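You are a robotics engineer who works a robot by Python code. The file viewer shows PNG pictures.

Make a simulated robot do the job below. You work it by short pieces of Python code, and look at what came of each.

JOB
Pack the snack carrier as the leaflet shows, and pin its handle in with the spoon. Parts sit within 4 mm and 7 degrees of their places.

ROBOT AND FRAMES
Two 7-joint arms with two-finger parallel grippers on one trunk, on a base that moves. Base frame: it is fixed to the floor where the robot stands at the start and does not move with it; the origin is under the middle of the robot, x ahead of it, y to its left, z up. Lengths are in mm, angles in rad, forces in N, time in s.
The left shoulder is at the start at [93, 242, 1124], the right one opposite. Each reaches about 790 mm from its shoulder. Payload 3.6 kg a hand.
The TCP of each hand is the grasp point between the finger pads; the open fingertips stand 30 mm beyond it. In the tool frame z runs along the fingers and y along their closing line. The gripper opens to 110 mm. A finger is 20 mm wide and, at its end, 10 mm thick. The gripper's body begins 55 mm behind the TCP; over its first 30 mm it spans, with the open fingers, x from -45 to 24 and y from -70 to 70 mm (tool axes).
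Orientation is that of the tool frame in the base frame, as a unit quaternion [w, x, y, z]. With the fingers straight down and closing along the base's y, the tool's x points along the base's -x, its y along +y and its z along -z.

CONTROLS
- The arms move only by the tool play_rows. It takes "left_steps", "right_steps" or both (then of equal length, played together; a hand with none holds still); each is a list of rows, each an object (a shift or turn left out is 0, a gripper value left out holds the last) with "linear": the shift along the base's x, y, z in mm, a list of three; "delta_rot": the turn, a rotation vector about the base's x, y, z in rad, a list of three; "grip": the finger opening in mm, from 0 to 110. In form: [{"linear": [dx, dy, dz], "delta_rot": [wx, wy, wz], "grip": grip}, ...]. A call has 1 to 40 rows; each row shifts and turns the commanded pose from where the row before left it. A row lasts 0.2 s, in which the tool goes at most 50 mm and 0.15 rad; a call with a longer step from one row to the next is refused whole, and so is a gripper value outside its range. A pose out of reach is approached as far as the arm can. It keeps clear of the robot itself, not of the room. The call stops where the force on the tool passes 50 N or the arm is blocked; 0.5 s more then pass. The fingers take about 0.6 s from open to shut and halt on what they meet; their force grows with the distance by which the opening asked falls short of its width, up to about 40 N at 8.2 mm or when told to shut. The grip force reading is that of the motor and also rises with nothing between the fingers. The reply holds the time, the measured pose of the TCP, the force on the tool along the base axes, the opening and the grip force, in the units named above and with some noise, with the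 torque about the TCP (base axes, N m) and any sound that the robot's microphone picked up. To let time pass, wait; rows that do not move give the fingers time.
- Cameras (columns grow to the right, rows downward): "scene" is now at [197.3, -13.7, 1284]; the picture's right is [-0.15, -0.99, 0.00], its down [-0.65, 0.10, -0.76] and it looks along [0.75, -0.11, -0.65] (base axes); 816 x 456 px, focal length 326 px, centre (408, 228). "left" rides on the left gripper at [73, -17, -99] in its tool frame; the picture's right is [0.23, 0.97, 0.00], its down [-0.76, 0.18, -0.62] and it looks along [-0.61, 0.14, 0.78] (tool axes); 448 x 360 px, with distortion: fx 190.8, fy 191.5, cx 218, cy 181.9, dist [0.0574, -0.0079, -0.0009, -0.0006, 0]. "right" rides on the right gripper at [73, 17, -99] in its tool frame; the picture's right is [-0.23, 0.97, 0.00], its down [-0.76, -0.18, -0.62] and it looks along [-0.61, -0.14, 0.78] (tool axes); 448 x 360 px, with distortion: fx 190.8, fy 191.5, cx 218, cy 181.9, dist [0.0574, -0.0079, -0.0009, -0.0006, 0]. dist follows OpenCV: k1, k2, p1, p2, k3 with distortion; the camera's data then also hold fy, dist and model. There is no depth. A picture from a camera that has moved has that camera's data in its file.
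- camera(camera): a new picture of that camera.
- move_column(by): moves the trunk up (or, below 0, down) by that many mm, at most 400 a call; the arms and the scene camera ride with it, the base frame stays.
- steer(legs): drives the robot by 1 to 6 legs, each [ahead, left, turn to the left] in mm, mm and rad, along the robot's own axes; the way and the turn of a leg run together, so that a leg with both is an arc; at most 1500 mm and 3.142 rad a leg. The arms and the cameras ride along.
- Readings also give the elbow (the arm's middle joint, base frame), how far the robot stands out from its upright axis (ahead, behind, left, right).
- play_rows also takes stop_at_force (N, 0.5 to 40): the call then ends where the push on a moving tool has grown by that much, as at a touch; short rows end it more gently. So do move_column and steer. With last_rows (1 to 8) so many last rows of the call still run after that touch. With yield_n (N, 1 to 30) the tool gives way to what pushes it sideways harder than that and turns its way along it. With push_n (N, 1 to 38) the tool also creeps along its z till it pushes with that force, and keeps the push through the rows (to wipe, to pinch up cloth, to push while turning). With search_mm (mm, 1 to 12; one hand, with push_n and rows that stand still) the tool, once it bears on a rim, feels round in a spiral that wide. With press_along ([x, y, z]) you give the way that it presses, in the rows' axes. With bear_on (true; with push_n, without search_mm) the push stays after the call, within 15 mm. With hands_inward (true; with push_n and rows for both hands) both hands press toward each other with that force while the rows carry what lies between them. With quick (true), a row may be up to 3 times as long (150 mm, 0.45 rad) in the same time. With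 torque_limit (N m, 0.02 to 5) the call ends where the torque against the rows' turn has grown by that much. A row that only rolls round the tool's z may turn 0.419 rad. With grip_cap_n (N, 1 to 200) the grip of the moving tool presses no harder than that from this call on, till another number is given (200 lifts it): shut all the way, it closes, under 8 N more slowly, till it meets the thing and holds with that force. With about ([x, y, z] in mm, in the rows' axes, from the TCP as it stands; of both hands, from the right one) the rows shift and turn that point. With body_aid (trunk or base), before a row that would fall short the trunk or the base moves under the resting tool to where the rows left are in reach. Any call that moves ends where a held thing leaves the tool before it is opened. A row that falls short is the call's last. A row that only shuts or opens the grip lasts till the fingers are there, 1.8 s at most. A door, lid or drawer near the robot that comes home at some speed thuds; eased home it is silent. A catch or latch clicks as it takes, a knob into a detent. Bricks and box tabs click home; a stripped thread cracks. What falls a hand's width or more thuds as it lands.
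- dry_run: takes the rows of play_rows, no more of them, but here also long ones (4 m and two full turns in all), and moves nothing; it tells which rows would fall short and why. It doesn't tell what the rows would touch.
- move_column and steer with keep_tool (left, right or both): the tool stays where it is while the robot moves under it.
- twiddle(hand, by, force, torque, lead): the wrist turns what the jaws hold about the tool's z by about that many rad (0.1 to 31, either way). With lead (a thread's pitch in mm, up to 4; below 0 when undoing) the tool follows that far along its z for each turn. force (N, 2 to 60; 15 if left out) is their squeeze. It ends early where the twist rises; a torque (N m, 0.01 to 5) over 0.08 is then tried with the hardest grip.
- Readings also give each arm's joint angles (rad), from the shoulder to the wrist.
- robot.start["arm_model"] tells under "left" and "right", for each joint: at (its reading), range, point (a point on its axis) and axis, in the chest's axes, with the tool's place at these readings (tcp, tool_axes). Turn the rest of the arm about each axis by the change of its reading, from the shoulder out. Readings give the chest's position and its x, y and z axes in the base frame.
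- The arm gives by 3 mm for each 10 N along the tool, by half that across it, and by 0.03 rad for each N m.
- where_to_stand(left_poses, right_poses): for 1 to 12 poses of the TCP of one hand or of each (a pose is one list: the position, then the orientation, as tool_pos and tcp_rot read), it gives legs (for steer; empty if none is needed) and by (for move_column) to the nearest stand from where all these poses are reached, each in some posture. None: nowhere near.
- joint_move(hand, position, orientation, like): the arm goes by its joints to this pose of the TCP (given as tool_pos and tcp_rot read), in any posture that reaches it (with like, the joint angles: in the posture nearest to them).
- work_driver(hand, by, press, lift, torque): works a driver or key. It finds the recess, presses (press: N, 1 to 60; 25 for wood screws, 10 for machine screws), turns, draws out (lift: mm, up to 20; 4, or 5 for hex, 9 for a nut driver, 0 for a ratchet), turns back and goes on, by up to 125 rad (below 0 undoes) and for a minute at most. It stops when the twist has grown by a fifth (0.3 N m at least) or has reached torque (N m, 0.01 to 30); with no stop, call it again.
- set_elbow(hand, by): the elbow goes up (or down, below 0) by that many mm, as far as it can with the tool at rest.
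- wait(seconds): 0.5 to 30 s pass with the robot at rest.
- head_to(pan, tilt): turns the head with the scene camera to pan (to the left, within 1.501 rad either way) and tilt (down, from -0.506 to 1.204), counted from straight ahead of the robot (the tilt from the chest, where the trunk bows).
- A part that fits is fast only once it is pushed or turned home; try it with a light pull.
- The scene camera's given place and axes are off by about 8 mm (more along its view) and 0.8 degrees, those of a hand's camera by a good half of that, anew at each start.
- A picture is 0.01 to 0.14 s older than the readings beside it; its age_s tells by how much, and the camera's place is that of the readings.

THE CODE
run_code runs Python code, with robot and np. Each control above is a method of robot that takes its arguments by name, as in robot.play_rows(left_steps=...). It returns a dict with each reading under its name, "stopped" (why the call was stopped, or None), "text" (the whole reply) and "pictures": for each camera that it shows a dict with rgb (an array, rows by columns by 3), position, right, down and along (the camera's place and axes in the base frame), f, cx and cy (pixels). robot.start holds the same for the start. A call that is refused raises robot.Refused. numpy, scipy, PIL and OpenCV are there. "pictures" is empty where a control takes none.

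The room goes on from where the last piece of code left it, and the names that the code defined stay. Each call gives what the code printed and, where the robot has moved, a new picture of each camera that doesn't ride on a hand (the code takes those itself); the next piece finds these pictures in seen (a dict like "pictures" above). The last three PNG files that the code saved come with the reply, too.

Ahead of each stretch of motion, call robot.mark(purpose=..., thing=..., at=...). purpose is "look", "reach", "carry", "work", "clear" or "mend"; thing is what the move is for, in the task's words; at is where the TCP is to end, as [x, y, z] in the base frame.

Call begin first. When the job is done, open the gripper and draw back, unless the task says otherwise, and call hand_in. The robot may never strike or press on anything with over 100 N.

Request:
begin()

```text
The code runs in /workdir/runs/start0.
time_s: 0.0
left_tool_pos: [436.1, 155.6, 1147.6]
left_tcp_rot: [0.001, -0.001, 1.0, 0.001]
left_contact_force: [0.6, 0.4, -0.3]
left_wrist_torque: [-0.02, 0.01, -0.01]
left_width: 110.0
left_finger_force: 0.0
left_joint angles: [2.513, 0.644, -1.801, 1.834, 2.857, -2.018, 1.819]
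left_elbow: [295.2, 406.7, 1297.1]
right_tool_pos: [420.8, -219.7, 1094.5]
right_tcp_rot: [0.0, 0.0, 1.0, 0.0]
right_contact_force: [0.4, 0.6, 0.5]
right_wrist_torque: [-0.01, 0.0, 0.01]
right_width: 109.9
right_finger_force: 0.0
right_joint angles: [2.248, 0.902, -1.597, 2.039, -1.906, 2.166, -2.728]
right_elbow: [283.9, -470.7, 1222.4]
trunk travel left (down, up): [-241.0, 522.0]
robot x, y, heading: [-2.4, 0.1, -0.0]
stands out: [491.0, 270.0, 474.0, 531.0]
chest position: [74.9, -0.5, 1129.8]
chest axes: [[0.9786, 0.0, -0.2056], [0.0, 1.0, 0.0], [0.2056, 0.0, 0.9786]]
head pan, tilt: [-0.148, 0.712]
at 0 s; pictures: scene
```

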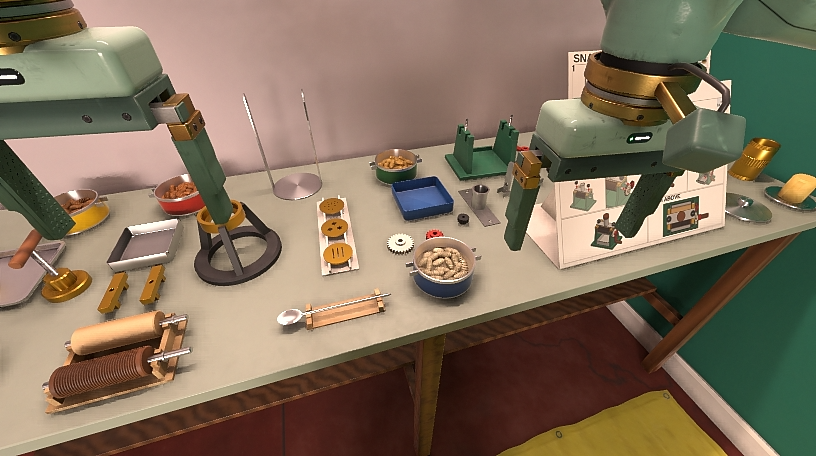

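```python
from PIL import Image
import cv2, json
def save(p,name,scale=1,crop=None):
    im=Image.fromarray(np.asarray(p['rgb'] if isinstance(p,dict) else p).astype(np.uint8))
    if crop: im=im.crop(crop)
    if scale!=1: im=im.resize((int(im.width*scale),int(im.height*scale)),Image.LANCZOS)
    im.save(name)
print(robot.start.keys())
P={}
for c in ['scene','left','right']:
    r=robot.camera(camera=c); p=r['pictures'][c]; P[c]=p
    print({k:v for k,v in p.items() if k!='rgb'})
    save(p,c+'.png',2)
print(robot.start['arm_model'])
```

```text
dict_keys(['stopped', 'text', 'time_s', 'left_tool_pos', 'left_tcp_rot', 'left_contact_force', 'left_wrist_torque', 'left_width', 'left_finger_force', 'left_joint angles', 'left_elbow', 'right_tool_pos', 'right_tcp_rot', 'right_contact_force', 'right_wrist_torque', 'right_width', 'right_finger_force', 'right_joint angles', 'right_elbow', 'trunk travel left (down, up)', 'robot x, y, heading', 'stands out', 'chest position', 'chest axes', 'head pan, tilt', 'pictures', 'arm_model'])
{'position': array([ 197.3,  -13.7, 1284. ]), 'right': array([-0.1475, -0.9891,  0.    ]), 'down': array([-0.6462,  0.0963, -0.757 ]), 'along': array([ 0.7488, -0.1117, -0.6534]), 'f': 325.7, 'cx': 408.0, 'cy': 228.0, 'age_s': 0.036}
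{'position': array([ 363.4,  139. , 1245.8]), 'right': array([-0.228 ,  0.9737, -0.0018]), 'down': array([0.7599, 0.1791, 0.6249]), 'along': array([ 0.6087,  0.1411, -0.7807]), 'f': 190.8, 'cx': 218.0, 'cy': 181.9, 'fy': 191.5, 'dist': array([ 0.0574, -0.0079, -0.0009, -0.0006,  0.    ]), 'model': 'radial', 'age_s': 0.027}
{'position': array([ 348.7, -201.2, 1192.9]), 'right': array([ 2.275e-01,  9.738e-01, -6.000e-04]), 'down': array([ 0.7604, -0.1773,  0.6249]), 'along': array([ 0.6084, -0.1426, -0.7807]), 'f': 190.8, 'cx': 218.0, 'cy': 181.9, 'fy': 191.5, 'dist': array([ 0.0574, -0.0079, -0.0009, -0.0006,  0.    ]), 'model': 'radial', 'age_s': 0.044}
{'left': {'at': [2.51327, 0.64368, -1.80101, 1.83469, 2.85763, -2.01795, 1.81828], 'range': [[-1.15192, 2.96706], [-0.40143, 2.56563], [-2.56563, 2.56563], [0.03491, 2.51327], [-2.86234, 2.86234], [-2.86234, 2.86234], [-3.00197, 3.00197]], 'point': [[19.7, 173.7, -1.8], [19.7, 241.8, -1.8], [63.7, 297.9, 58.8], [181.7, 406.3, 210.1], [234.6, 333.5, 245.5], [310.4, 155.6, 276.5], [321.8, 155.6, 222.7]], 'axis': [[0.0, -1.0, 0.0], [-0.8093, 0.0, 0.5873], [-0.4698, -0.6001, -0.6474], [0.7076, 0.1825, -0.6827], [-0.387, 0.9084, -0.1583], [-0.9252, 0.2114, 0.3153], [-0.2071, 0.0007, 0.9783]], 'slides': [False, False, False, False, False, False, False], 'tcp': [349.8, 155.5, 90.6], 'tool_axes': [[-0.9783, -0.0012, -0.2071], [-0.001, 1.0, -0.0009], [0.2071, -0.0007, -0.9783]]}, 'right': {'at': [2.24868, 0.90181, -1.59628, 2.03924, -1.90677, 2.16613, -2.72743], 'range': [[-1.15192, 2.96706], [-0.40143, 2.56563], [-2.56563, 2.56563], [0.03491, 2.51327], [-2.86234, 2.86234], [-2.86234, 2.86234], [-3.00197, 3.00197]], 'point': [[19.7, -173.6, -1.8], [19.7, -241.7, -1.8], [64.9, -315.1, 34.7], [188.6, -468.3, 133.5], [240.9, -397.0,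 172.4], [307.7, -219.3, 220.6], [319.0, -219.3, 166.7]], 'axis': [[0.0, -1.0, 0.0], [0.6276, 0.0, -0.7785], [0.4828, -0.7844, 0.3893], [-0.6119, 0.0158, 0.7908], [0.3411, 0.9074, 0.2457], [-0.2382, 0.7927, -0.5612], [0.2056, 0.0, -0.9786]], 'slides': [False, False, False, False, False, False, False], 'tcp': [346.7, -219.3, 34.6], 'tool_axes': [[-0.9786, 0.0, -0.2056], [0.0, 1.0, 0.0], [0.2056, 0.0, -0.9786]]}}
at 0 s; pictures: scene.png, left.png, right.png
```

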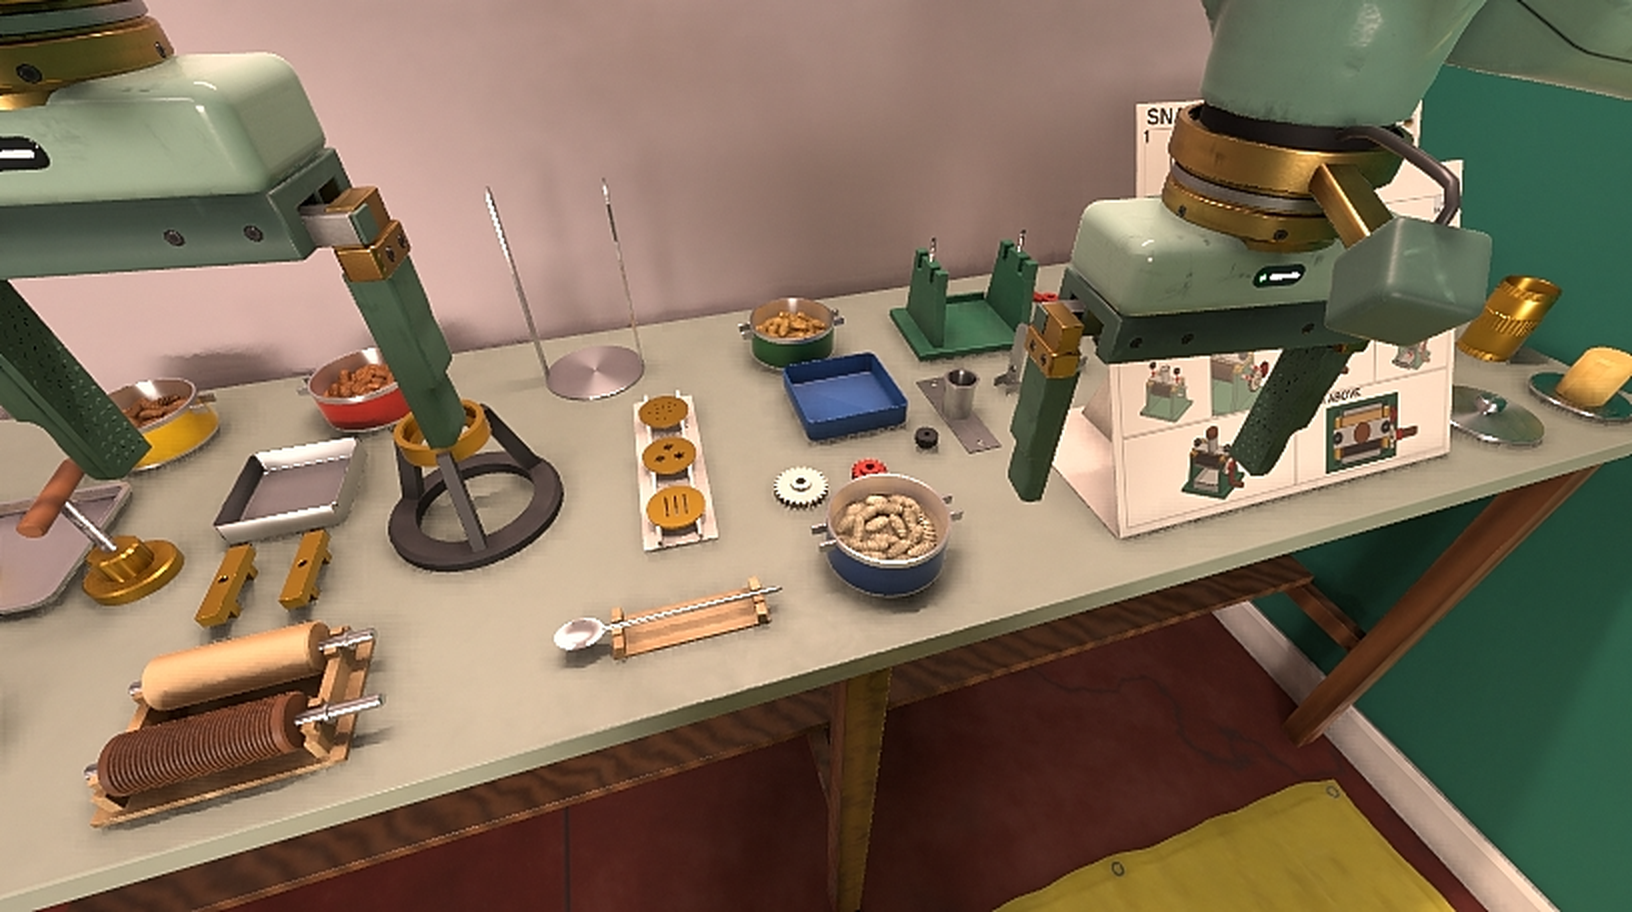

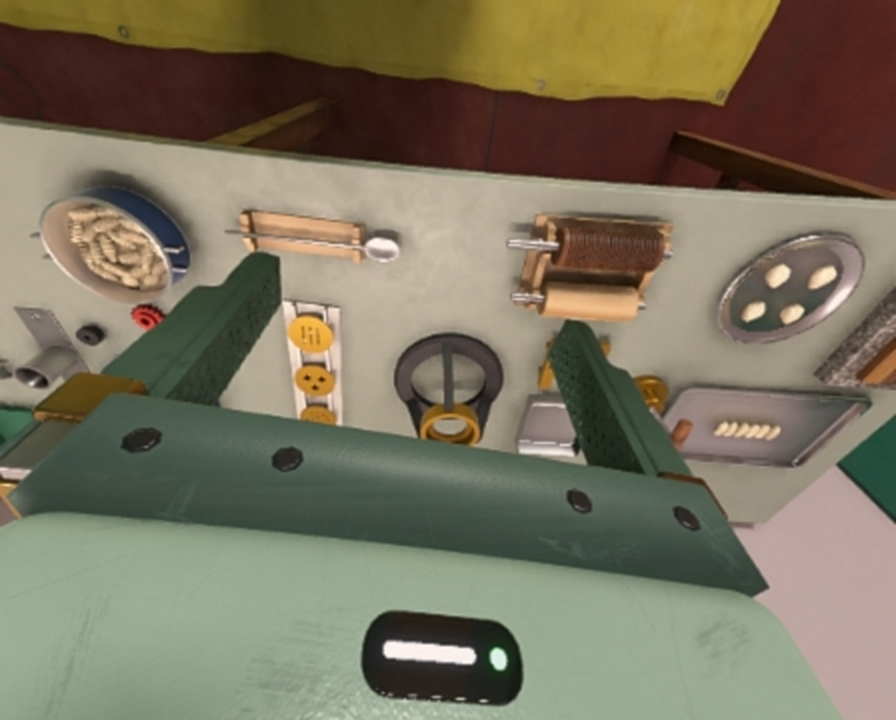

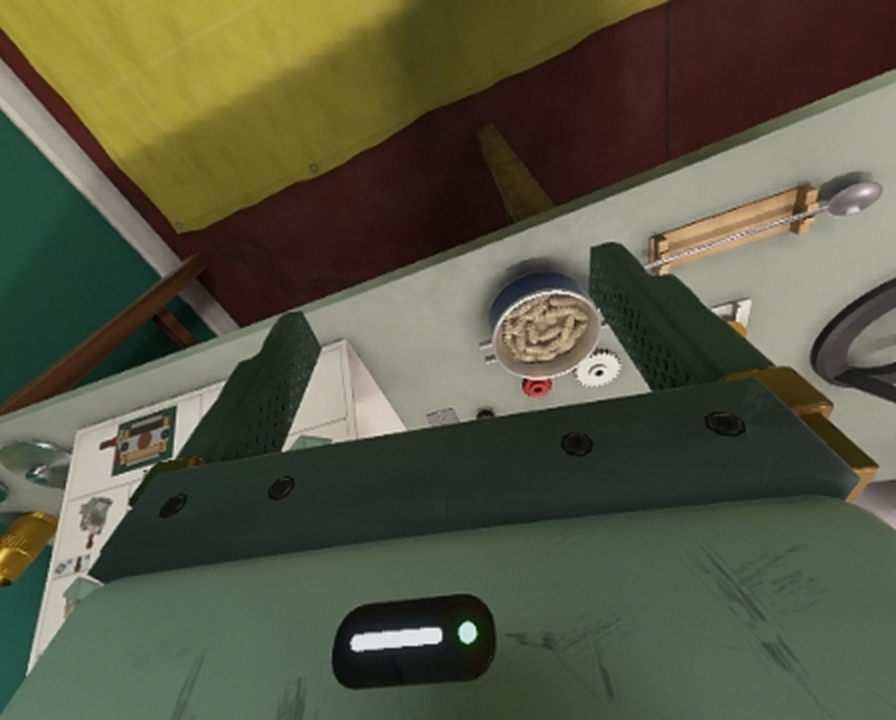

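```python
from scipy.spatial.transform import Rotation as Rot
def ray(p,u,v):
    if 'dist' in p and p.get('dist') is not None:
        K=np.array([[p['f'],0,p['cx']],[0,p.get('fy',p['f']),p['cy']],[0,0,1.]])
        x,y=cv2.undistortPoints(np.array([[[u,v]]],float),K,np.array(p['dist'],float))[0,0]
    else:
        x=(u-p['cx'])/p['f']; y=(v-p['cy'])/p['f']
    d=np.array(p['along'])+x*np.array(p['right'])+y*np.array(p['down'])
    return np.array(p['position'],float), d/np.linalg.norm(d)
def onz(p,u,v,z):
    o,d=ray(p,u,v); return o+d*(z-o[2])/d[2]
def tri(obs):
    A=np.zeros((3,3)); b=np.zeros(3); R=[]
    for p,u,v in obs:
        o,d=ray(p,u,v); M=np.eye(3)-np.outer(d,d); A+=M; b+=M@o; R.append((o,M))
    X=np.linalg.solve(A,b)
    return X,[round(float(np.linalg.norm(M@(X-o))),1) for o,M in R]
def proj(p,X):
    X=np.atleast_2d(np.array(X,float))-np.array(p['position'])
    c=np.stack([X@np.array(p['right']),X@np.array(p['down']),X@np.array(p['along'])],1)
    x=c[:,0]/c[:,2]; y=c[:,1]/c[:,2]
    if 'dist' in p and p.get('dist') is not None:
        k1,k2,p1,p2,k3=p['dist']; r2=x*x+y*y; k=1+k1*r2+k2*r2*r2+k3*r2**3
        x,y=x*k+2*p1*x*y+p2*(r2+2*x*x), y*k+p1*(r2+2*y*y)+2*p2*x*y
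    return np.stack([p['cx']+p['f']*x,p['cy']+p.get('fy',p['f'])*y],1)
np.set_printoptions(precision=1,suppress=True)
S0,L0,R0=P['scene'],P['left'],P['right']
print('spoon bowl',tri([(S0,290,317),(L0,191,123),(R0,427,99.5)]))
print('white gear',tri([(S0,400.5,241.5),(R0,299,186)]))
print('disk',tri([(S0,338,253),(L0,155,167)]))
print('leaflet corner',tri([(S0,560,268),(R0,172,170)]))
for z in [820]:
  for n,(u,v) in dict(base=(297,186),green=(396,172),red=(180,203),yellow=(80,222),blue=(443,280),lid=(748,208),edge1=(0,445),edge2=(816,222),back=(350,160)).items(): print(n,onz(S0,u,v,z))
save(S0,'a.png',4,(540,30,816,280))
```

```text
spoon bowl (array([531.6, 123.3, 835.1]), [9.0, 7.0, 2.3])
white gear (array([701.7, -71.9, 812.1]), [3.2, 3.2])
disk (array([657.9,  50.4, 844.6]), [7.3, 7.3])
leaflet corner (array([ 589.8, -377.7,  799.3]), [2.4, 2.4])
base [934.  164.1 820. ]
green [964.7 -95.1 820. ]
red [900.1 433.2 820. ]
yellow [857.1 626.7 820. ]
blue [ 574.7 -135.1  820. ]
lid [ 682.4 -893.   820. ]
edge1 [398.9 463.8 820. ]
edge2 [ 615.2 -995.1  820. ]
back [1049.7   27.8  820. ]
at 0 s; pictures: a.png
```

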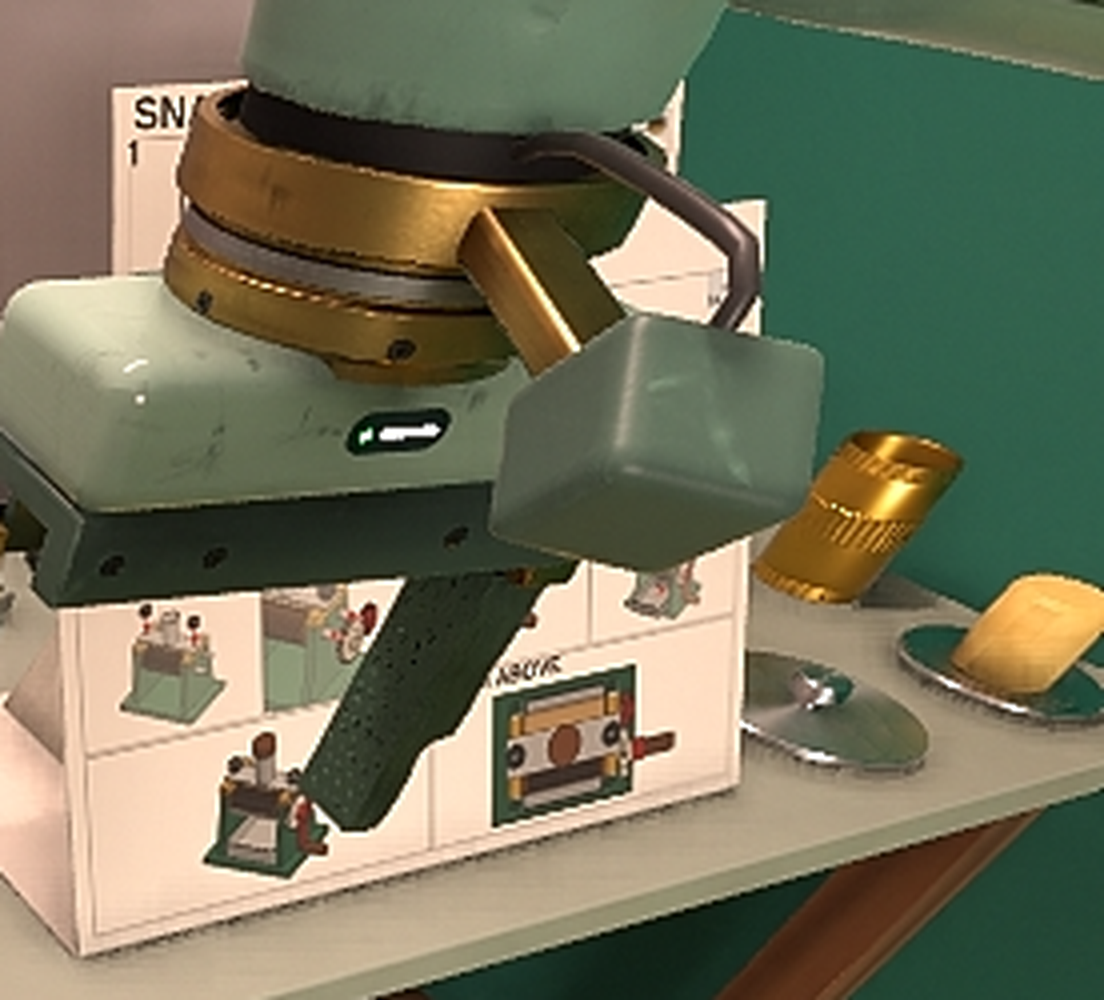

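```python
robot.mark(purpose="look",thing="snack carrier leaflet",at=[421,-220,1094])
r=robot.move_column(by=330,keep_tool='both'); print(r['text'])
r=robot.head_to(pan=-0.6,tilt=0.62); print(r['text'])
S1=robot.camera(camera='scene')['pictures']['scene']; save(S1,'a.png',2)
print({k:v for k,v in S1.items() if k!='rgb'})
```

```text
time_s: 5.4
left_tool_pos: [434.9, 156.7, 1146.7]
left_tcp_rot: [0.0, -0.001, 1.0, 0.001]
left_contact_force: [0.3, -0.1, 0.2]
left_wrist_torque: [0.03, -0.03, 0.02]
left_width: 110.0
left_finger_force: 0.0
left_joint angles: [1.56, 0.576, -1.936, 1.712, 1.902, -1.422, 1.562]
left_elbow: [299.4, 391.9, 1442.1]
right_tool_pos: [420.9, -219.6, 1094.0]
right_tcp_rot: [-0.001, 0.0, 1.0, 0.0]
right_contact_force: [-0.3, 0.1, 0.6]
right_wrist_torque: [-0.02, 0.04, 0.03]
right_width: 109.9
right_finger_force: 0.1
right_joint angles: [1.36, 0.75, -1.838, 1.724, -2.211, 1.407, -2.501]
right_elbow: [265.3, -434.6, 1396.9]
trunk travel left (down, up): [-571.0, 192.0]
robot x, y, heading: [-2.4, 0.1, -0.0]
stands out: [490.0, 270.0, 461.0, 506.0]
chest position: [5.6, 0.9, 1458.9]
chest axes: [[0.9999, 0.0, -0.0114], [0.0, 1.0, 0.0], [0.0114, 0.0, 0.9999]]
head pan, tilt: [-0.148, 0.712]
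time_s: 6.7
left_tool_pos: [435.6, 155.5, 1147.3]
left_tcp_rot: [0.0, -0.001, 1.0, 0.001]
left_contact_force: [0.6, 0.6, 0.9]
left_wrist_torque: [0.0, 0.0, -0.01]
left_width: 110.0
left_finger_force: 0.1
left_joint angles: [1.562, 0.576, -1.934, 1.714, 1.904, -1.422, 1.562]
left_elbow: [299.4, 391.9, 1442.1]
right_tool_pos: [421.0, -219.8, 1094.6]
right_tcp_rot: [-0.001, 0.0, 1.0, 0.0]
right_contact_force: [0.7, 0.6, 0.0]
right_wrist_torque: [0.03, -0.04, 0.0]
right_width: 109.9
right_finger_force: 0.1
right_joint angles: [1.361, 0.75, -1.836, 1.726, -2.211, 1.408, -2.499]
right_elbow: [265.3, -434.6, 1396.9]
trunk travel left (down, up): [-571.0, 192.0]
robot x, y, heading: [-2.4, 0.1, -0.0]
stands out: [490.0, 270.0, 462.0, 506.0]
chest position: [5.6, 0.8, 1458.9]
chest axes: [[0.9999, 0.0, -0.0114], [0.0, 1.0, 0.0], [0.0114, 0.0, 0.9999]]
head pan, tilt: [-0.602, 0.62]
{'position': array([  95.2,  -54.6, 1626.6]), 'right': array([-0.6, -0.8,  0. ]), 'down': array([-0.5,  0.3, -0.8]), 'along': array([ 0.7, -0.5, -0.6]), 'f': 325.7, 'cx': 408.0, 'cy': 228.0, 'age_s': 0.049}
at 7 s; pictures: scene, a.png
```

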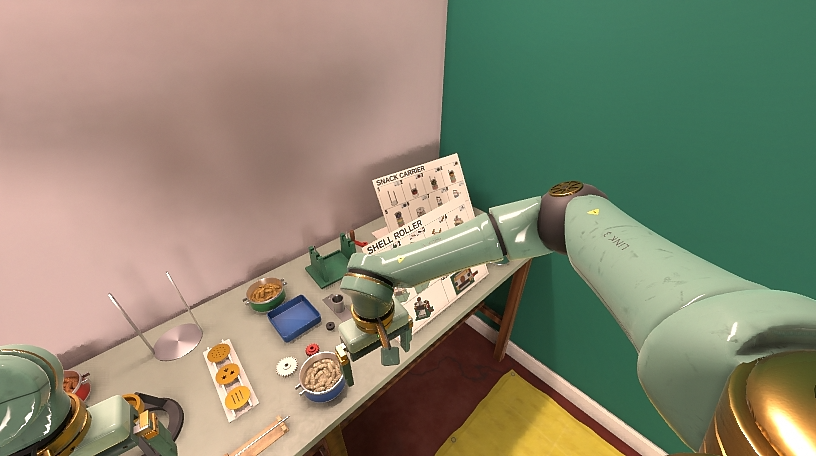

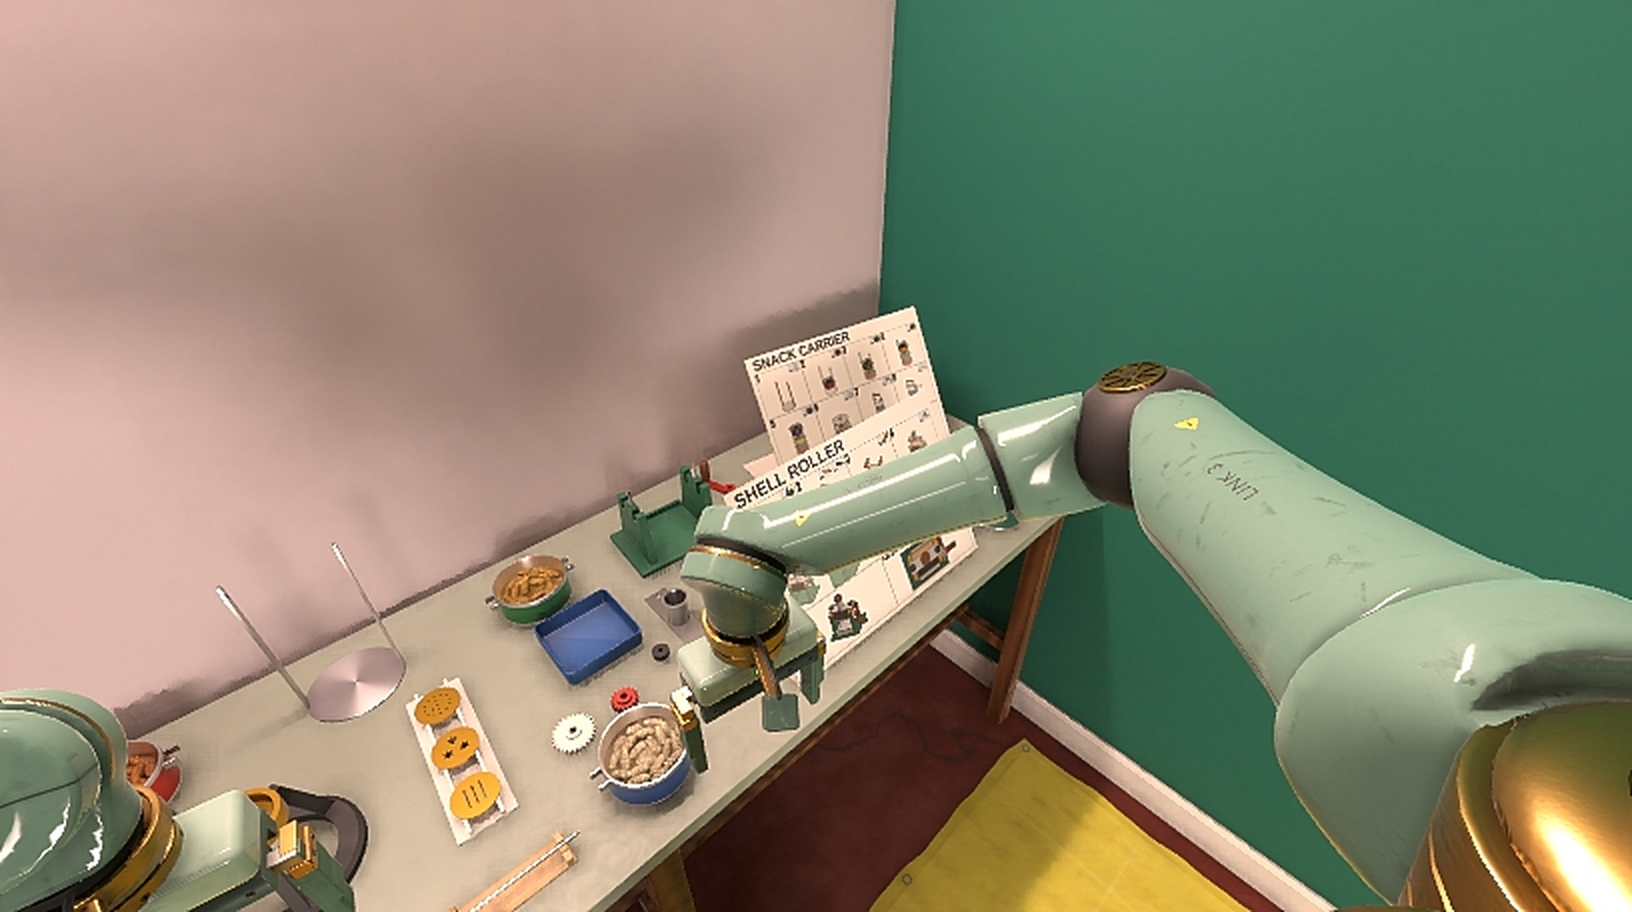

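```python
def shot(c,n=6):
    ps=[robot.camera(camera=c)['pictures'][c] for i in range(n)]
    p=dict(ps[-1]); p['rgb']=np.mean([q['rgb'].astype(float) for q in ps],0).round().astype(np.uint8)
    for k in ['position','right','down','along']: p[k]=np.mean([q[k] for q in ps],0)
    return p
S1=shot('scene',8)
save(S1,'a.png',9,(360,140,490,250))
print(tri([(S0,568,51.5),(S1,372,179.5)]), tri([(S0,560,268),(S1,413,334)]))
print('rod tops',tri([(S0,244,93),(S1,108.5,293.5)]),tri([(S0,302,89),(S1,166.5,272)]))
print('base',tri([(S0,297.5,185),(S1,178.5,341)]))
print('leaflet TR',onz(S1,457,153,1100))
```

```text
(array([1041.9, -547.5, 1084.2]), [0.7, 0.7]) (array([ 649.6, -446.9,  711.7]), [8.0, 8.0])
rod tops (array([ 936.9,  223.2, 1053.6]), [2.0, 2.0]) (array([ 943.7,  105.5, 1054.2]), [1.5, 1.5])
base (array([937.6, 163.7, 820.6]), [0.6, 0.6])
leaflet TR [1024.5 -936.2 1100. ]
at 7 s; pictures: a.png
```

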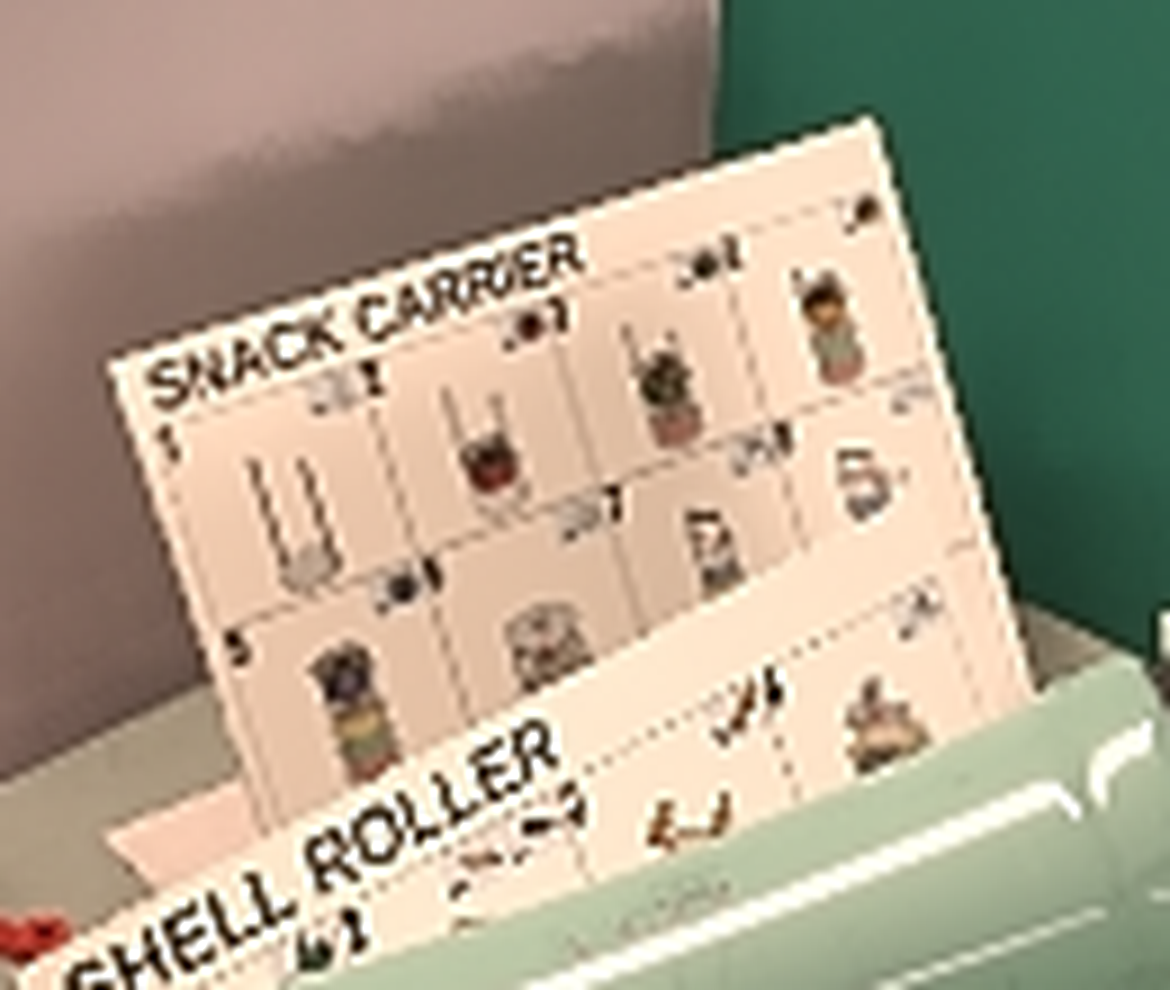

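```python
robot.mark(purpose="look",thing="snack carrier parts",at=[436,156,1147])
r=robot.head_to(pan=0.6,tilt=0.75)
S2=shot('scene'); save(S2,'a.png',2)
```

```text
at 8 s; pictures: scene, a.png
```

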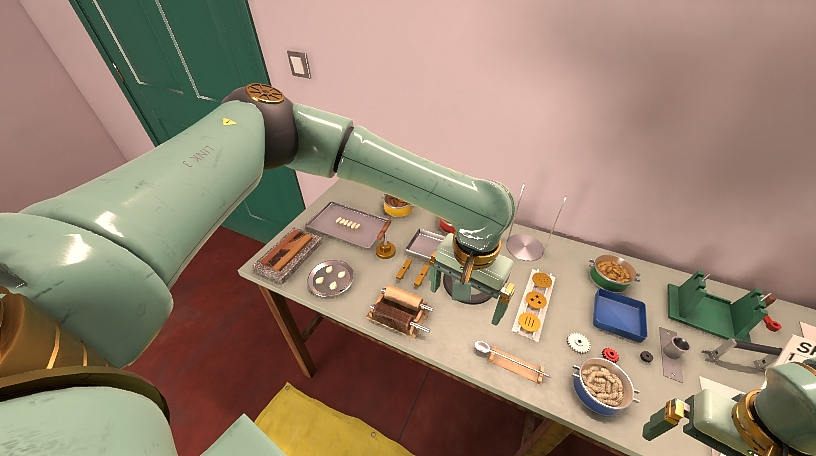

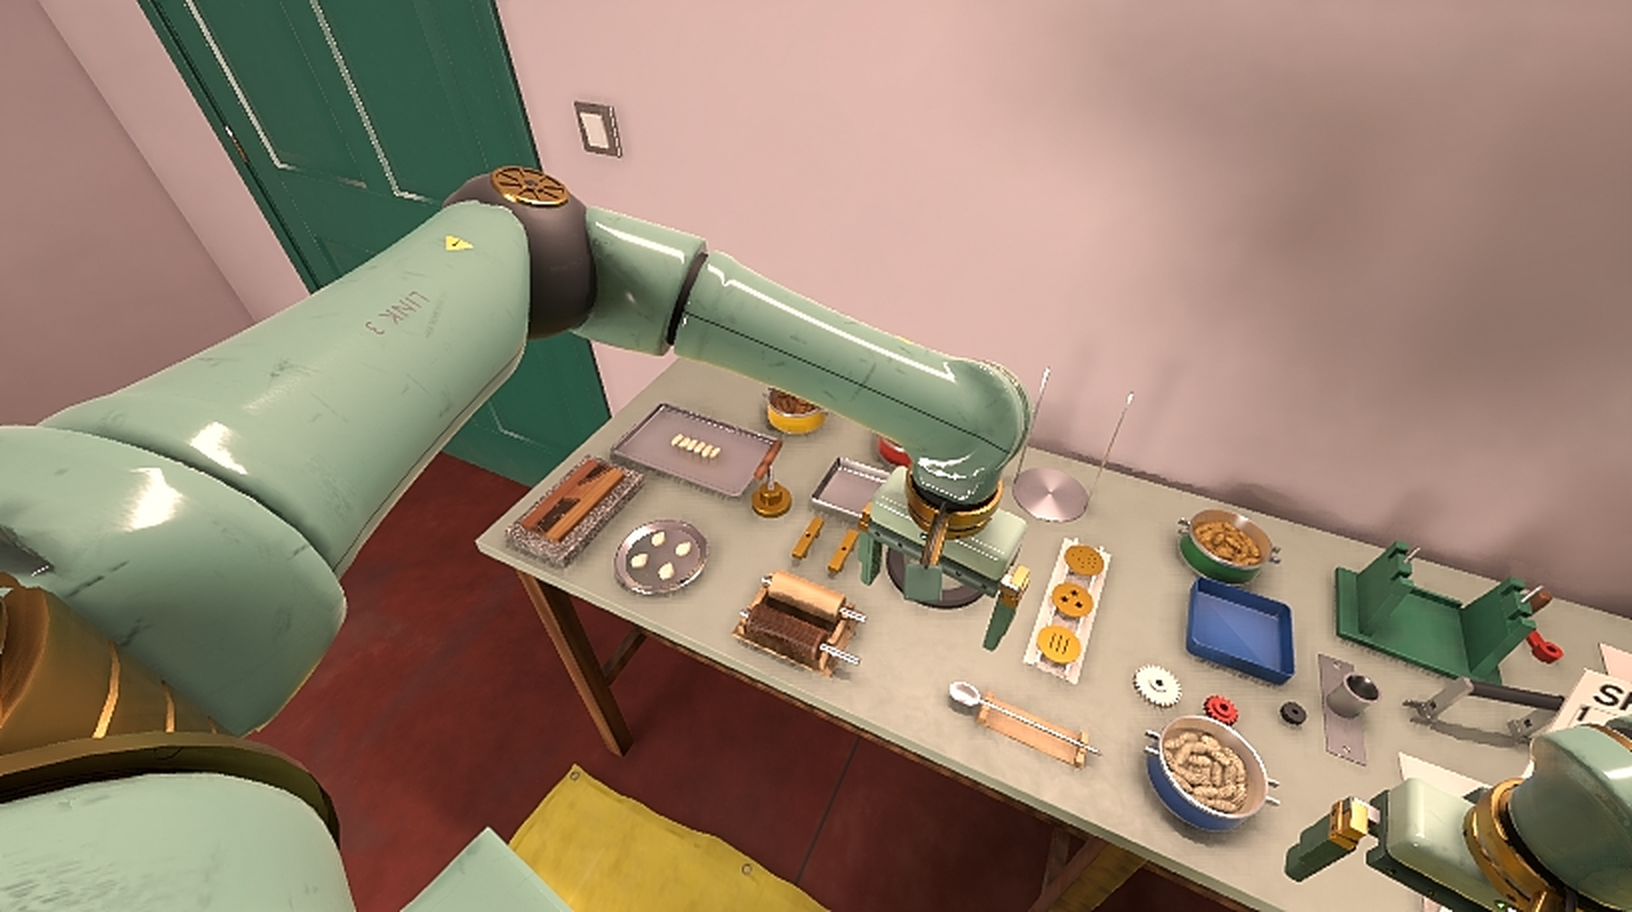

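```python
save(S2,'a.png',8,(680,310,810,400))
save(S0,'b.png',6,(225,75,430,215))
save(S0,'c.png',6,(270,220,490,345))
print('rod tops',tri([(S0,244,93),(S1,108.5,293.5),(S2,523.5,184)]),tri([(S0,302,89),(S1,166.5,272),(S2,565.5,196)]))
print('base',tri([(S0,297.5,185),(S1,178.5,341),(S2,525.5,246.5)]))
print('white gear',tri([(S0,400.5,241.5),(S1,287.5,365.5),(S2,579.5,342)]))
for n,(u,v) in dict(hl=(707,356),hr=(765,368),corner=(238,272),back=(700,287),front=(400,345)).items(): print(n,onz(S2,u,v,815))
```

```text
rod tops (array([ 927.6,  218.3, 1058.1]), [1.4, 4.2, 3.7]) (array([ 936.3,  102. , 1058.2]), [1.9, 3.8, 4.5])
base (array([921.4, 156.6, 834.4]), [3.8, 3.9, 6.2])
white gear (array([663.2, -71.2, 848. ]), [4.1, 3.3, 6.0])
hl [ 831.6 -358.3  815. ]
hr [ 875.4 -476.4  815. ]
corner [328.  860.5 815. ]
back [1077.4 -338.5  815. ]
front [417.3 299.9 815. ]
at 8 s; pictures: a.png, b.png, c.png
```

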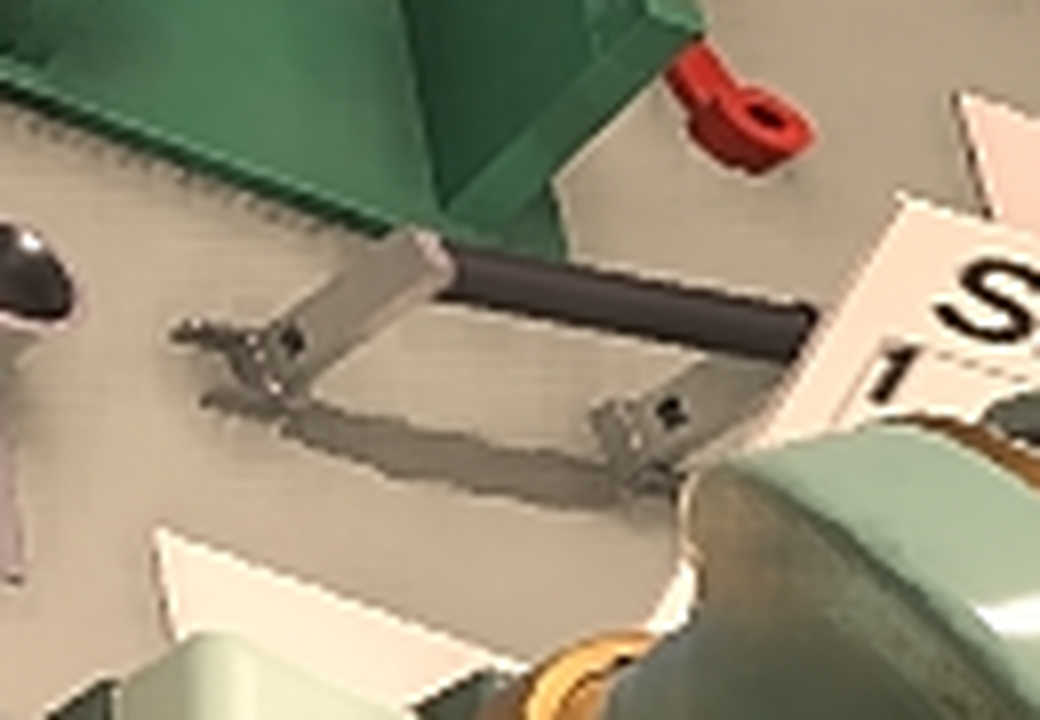

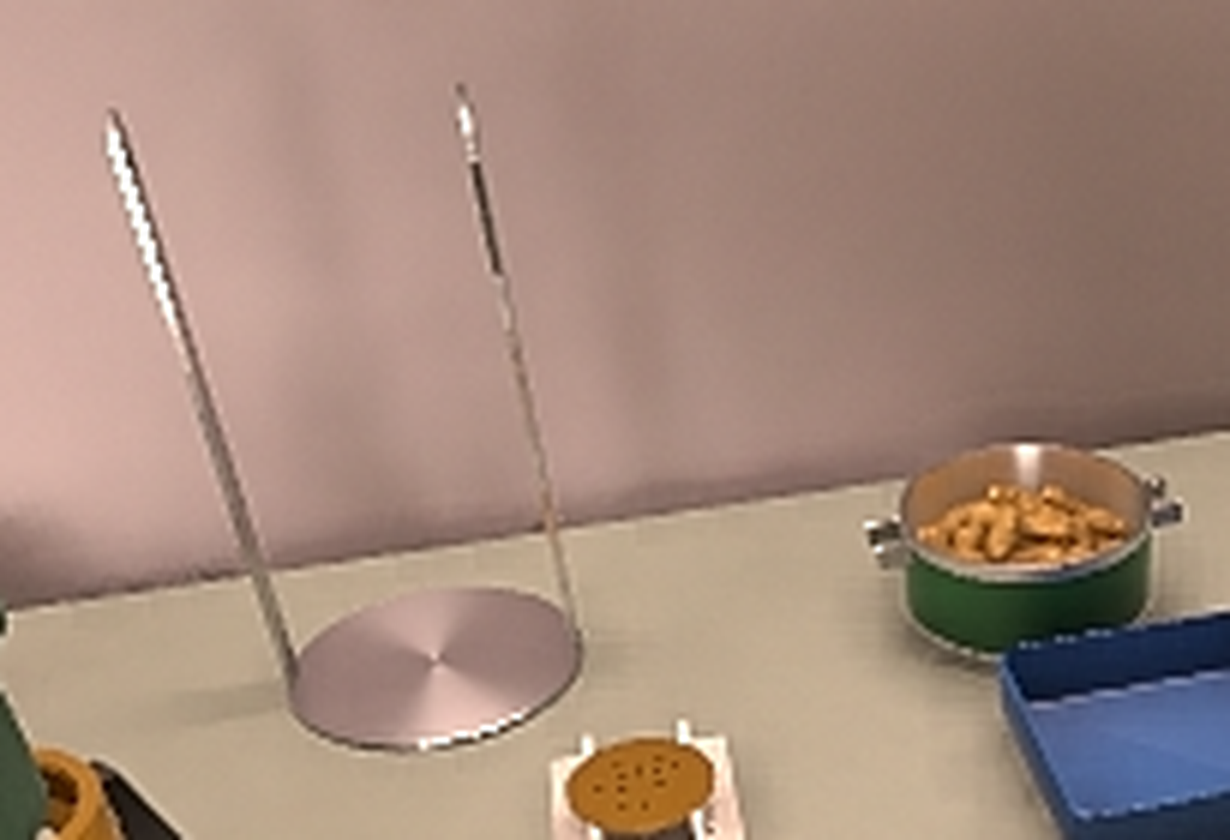

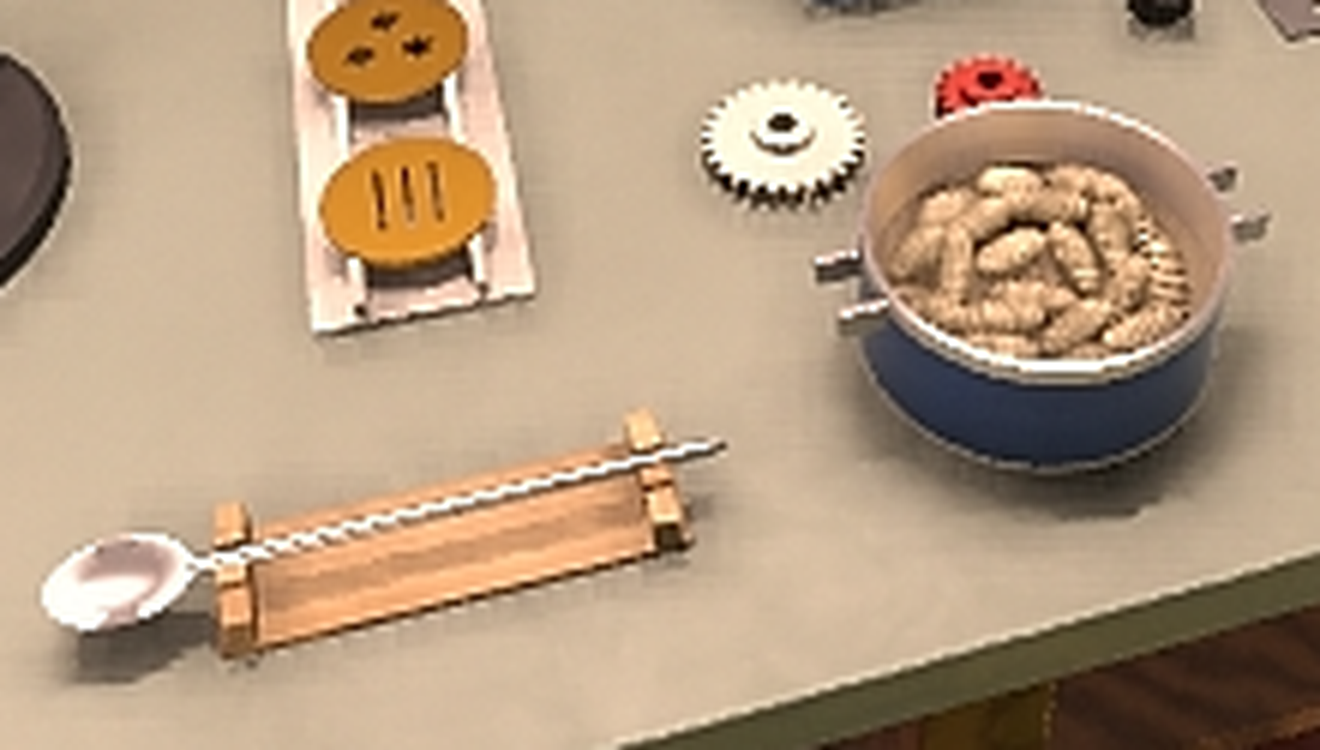

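```python
def ortho(p,z,x0,x1,y0,y1,s=1.0):
    # image: up = +x, left = +y
    xs=np.arange(x1,x0,-1/s); ys=np.arange(y1,y0,-1/s)
    X,Y=np.meshgrid(xs,ys,indexing='ij')
    pts=np.stack([X.ravel(),Y.ravel(),np.full(X.size,z)],1)
    uv=proj(p,pts)
    behind=((pts-p['position'])@p['along'])<20
    uv[behind]=-100
    uv=uv.reshape(X.shape+(2,)).astype(np.float32)
    return cv2.remap(np.asarray(p['rgb']),uv[...,0]-OFF,uv[...,1]-OFF,cv2.INTER_CUBIC),uv
OFF=0.5
ims=[ortho(p,830,300,1150,-1100,900,0.7)[0] for p in (S0,S1,S2)]
save(ims[0],'a.png');save(ims[1],'b.png');save(ims[2],'c.png')
```

```text
at 8 s; pictures: a.png, b.png, c.png
```

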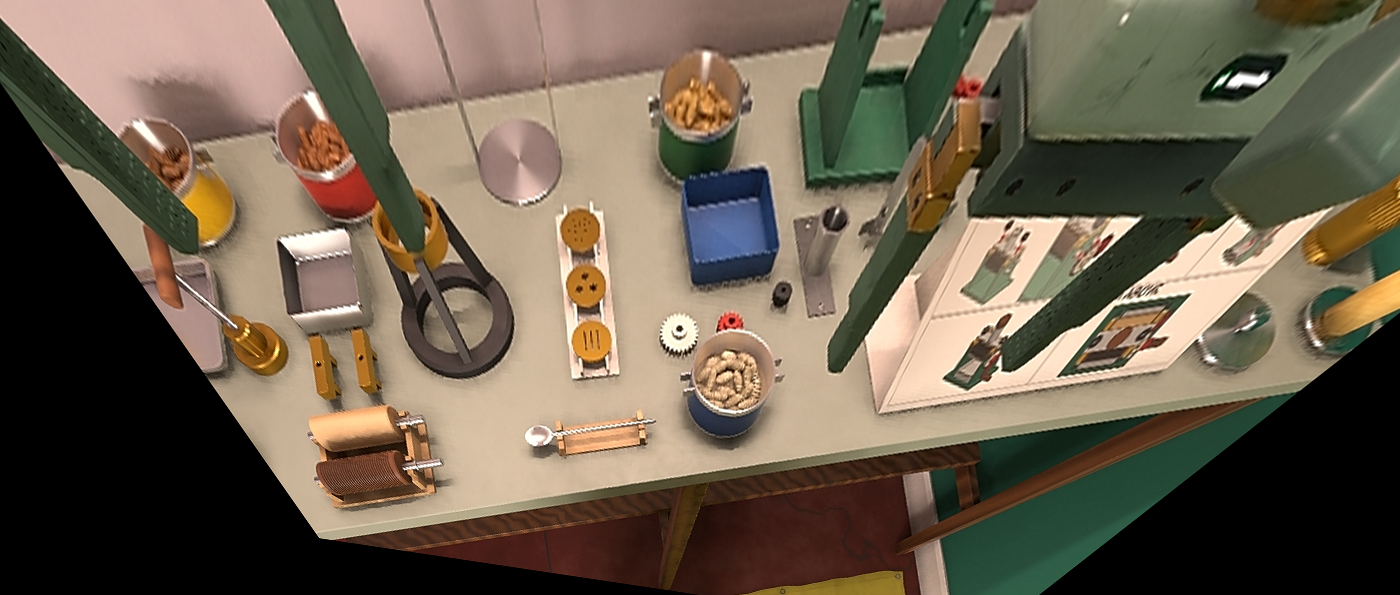

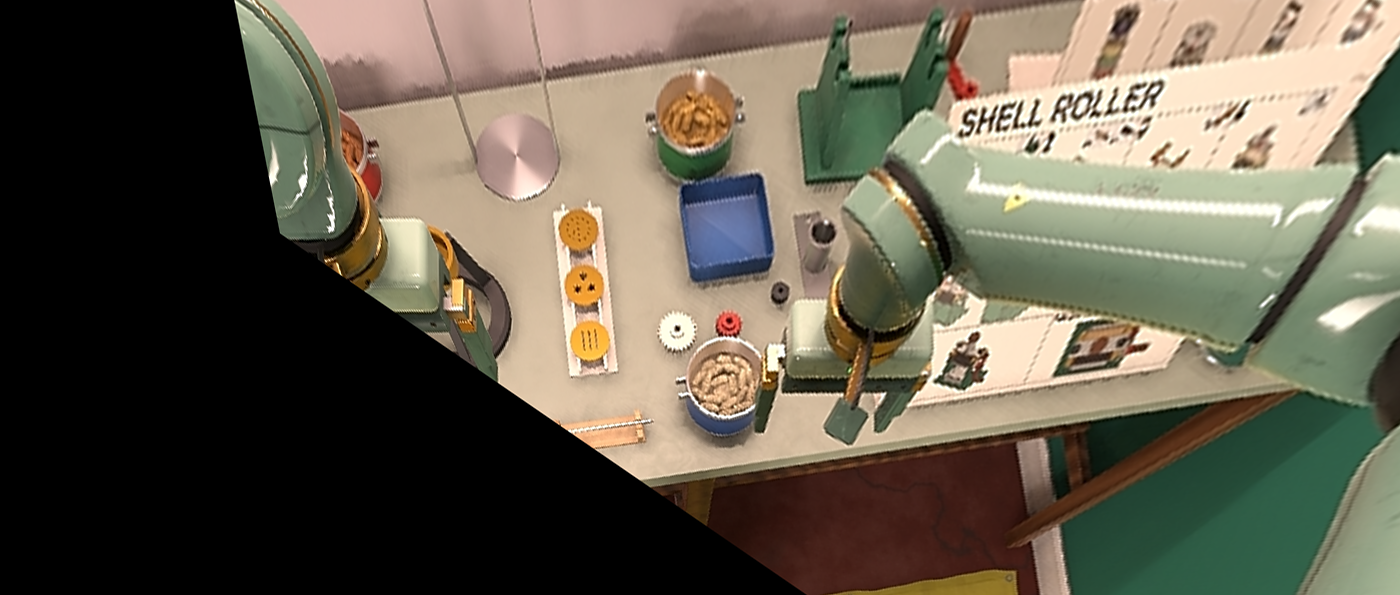

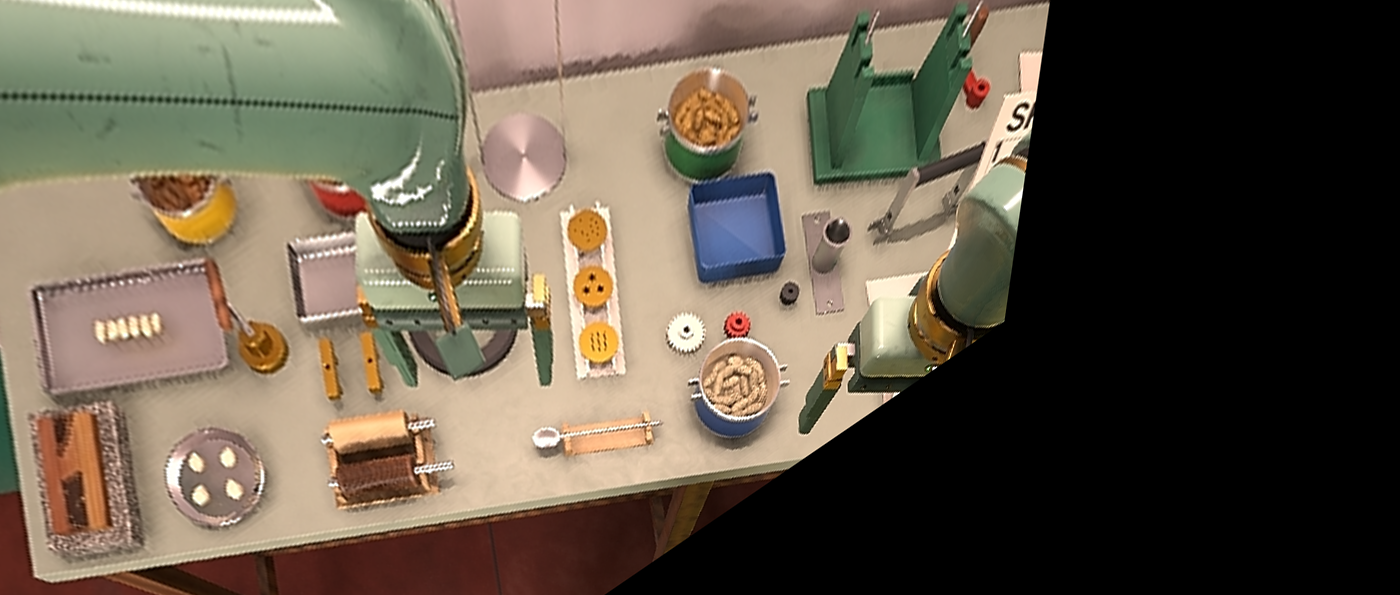

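```python
np.set_printoptions(precision=3,suppress=True,linewidth=160)
TH=0.152
EX=np.array([np.cos(TH),np.sin(TH),0]); EY=np.array([-np.sin(TH),np.cos(TH),0]); EZ=np.array([0,0,1.])
def q_of(R): 
    x,y,z,w=Rot.from_matrix(R).as_quat(); return [float(w),float(x),float(y),float(z)]
def R_of(q): return Rot.from_quat([q[1],q[2],q[3],q[0]]).as_matrix()
RD=np.diag([-1.,1,-1])
def Rz(a): return Rot.from_rotvec([0,0,a]).as_matrix()
def Rv(v): return Rot.from_rotvec(v).as_matrix()
for yaw in (TH+np.pi/2,TH-np.pi/2):
    q=q_of(Rz(yaw)@RD)
    for nm,ps in dict(rim=[[872,152,870],[872,152,1120]],center=[[925,160,1030],[925,160,1180]],red=[[835,415,870],[872,152,870],[872,152,1120]],yel=[[800,610,870],[872,152,970],[872,152,1120]]).items():
        try:
            r=robot.where_to_stand(left_poses=[p+q for p in ps]); print(round(yaw,2),nm,r['text'].replace('\n',' | '))
        except Exception as e: print(e)
```

```text
1.72 rim legs: [[300.0, 75.0, 0.0], [0.0, 0.0, -0.262]] | by: -300.0
1.72 center legs: [[300.0, 75.0, 0.0], [0.0, 0.0, -0.524]] | by: -200.0
1.72 red legs: [[300.0, 75.0, 0.0], [0.0, 0.0, -0.262]] | by: -300.0
1.72 yel legs: [[300.0, 75.0, 0.0], [0.0, 0.0, -0.262]] | by: -300.0
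-1.42 rim legs: [[300.0, 75.0, 0.0], [0.0, 0.0, -0.262]] | by: -300.0
-1.42 center legs: [[300.0, 75.0, 0.0], [0.0, 0.0, -0.524]] | by: -200.0
-1.42 red legs: [[300.0, 75.0, 0.0], [0.0, 0.0, -0.262]] | by: -300.0
-1.42 yel legs: [[300.0, 75.0, 0.0], [0.0, 0.0, -0.262]] | by: -300.0
at 8 s; pictures: scene
```

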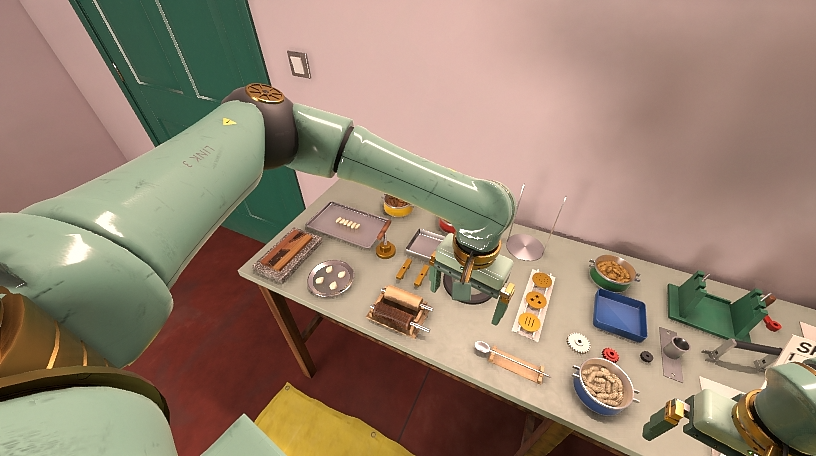

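```python
robot.mark(purpose="look",thing="table edge",at=[436,156,1147])
r=robot.head_to(pan=0.0,tilt=1.2)
S3=shot('scene'); save(S3,'a.png',2)
L0=shot('left'); R0=shot('right')
```

```text
at 10 s; pictures: scene, a.png
```

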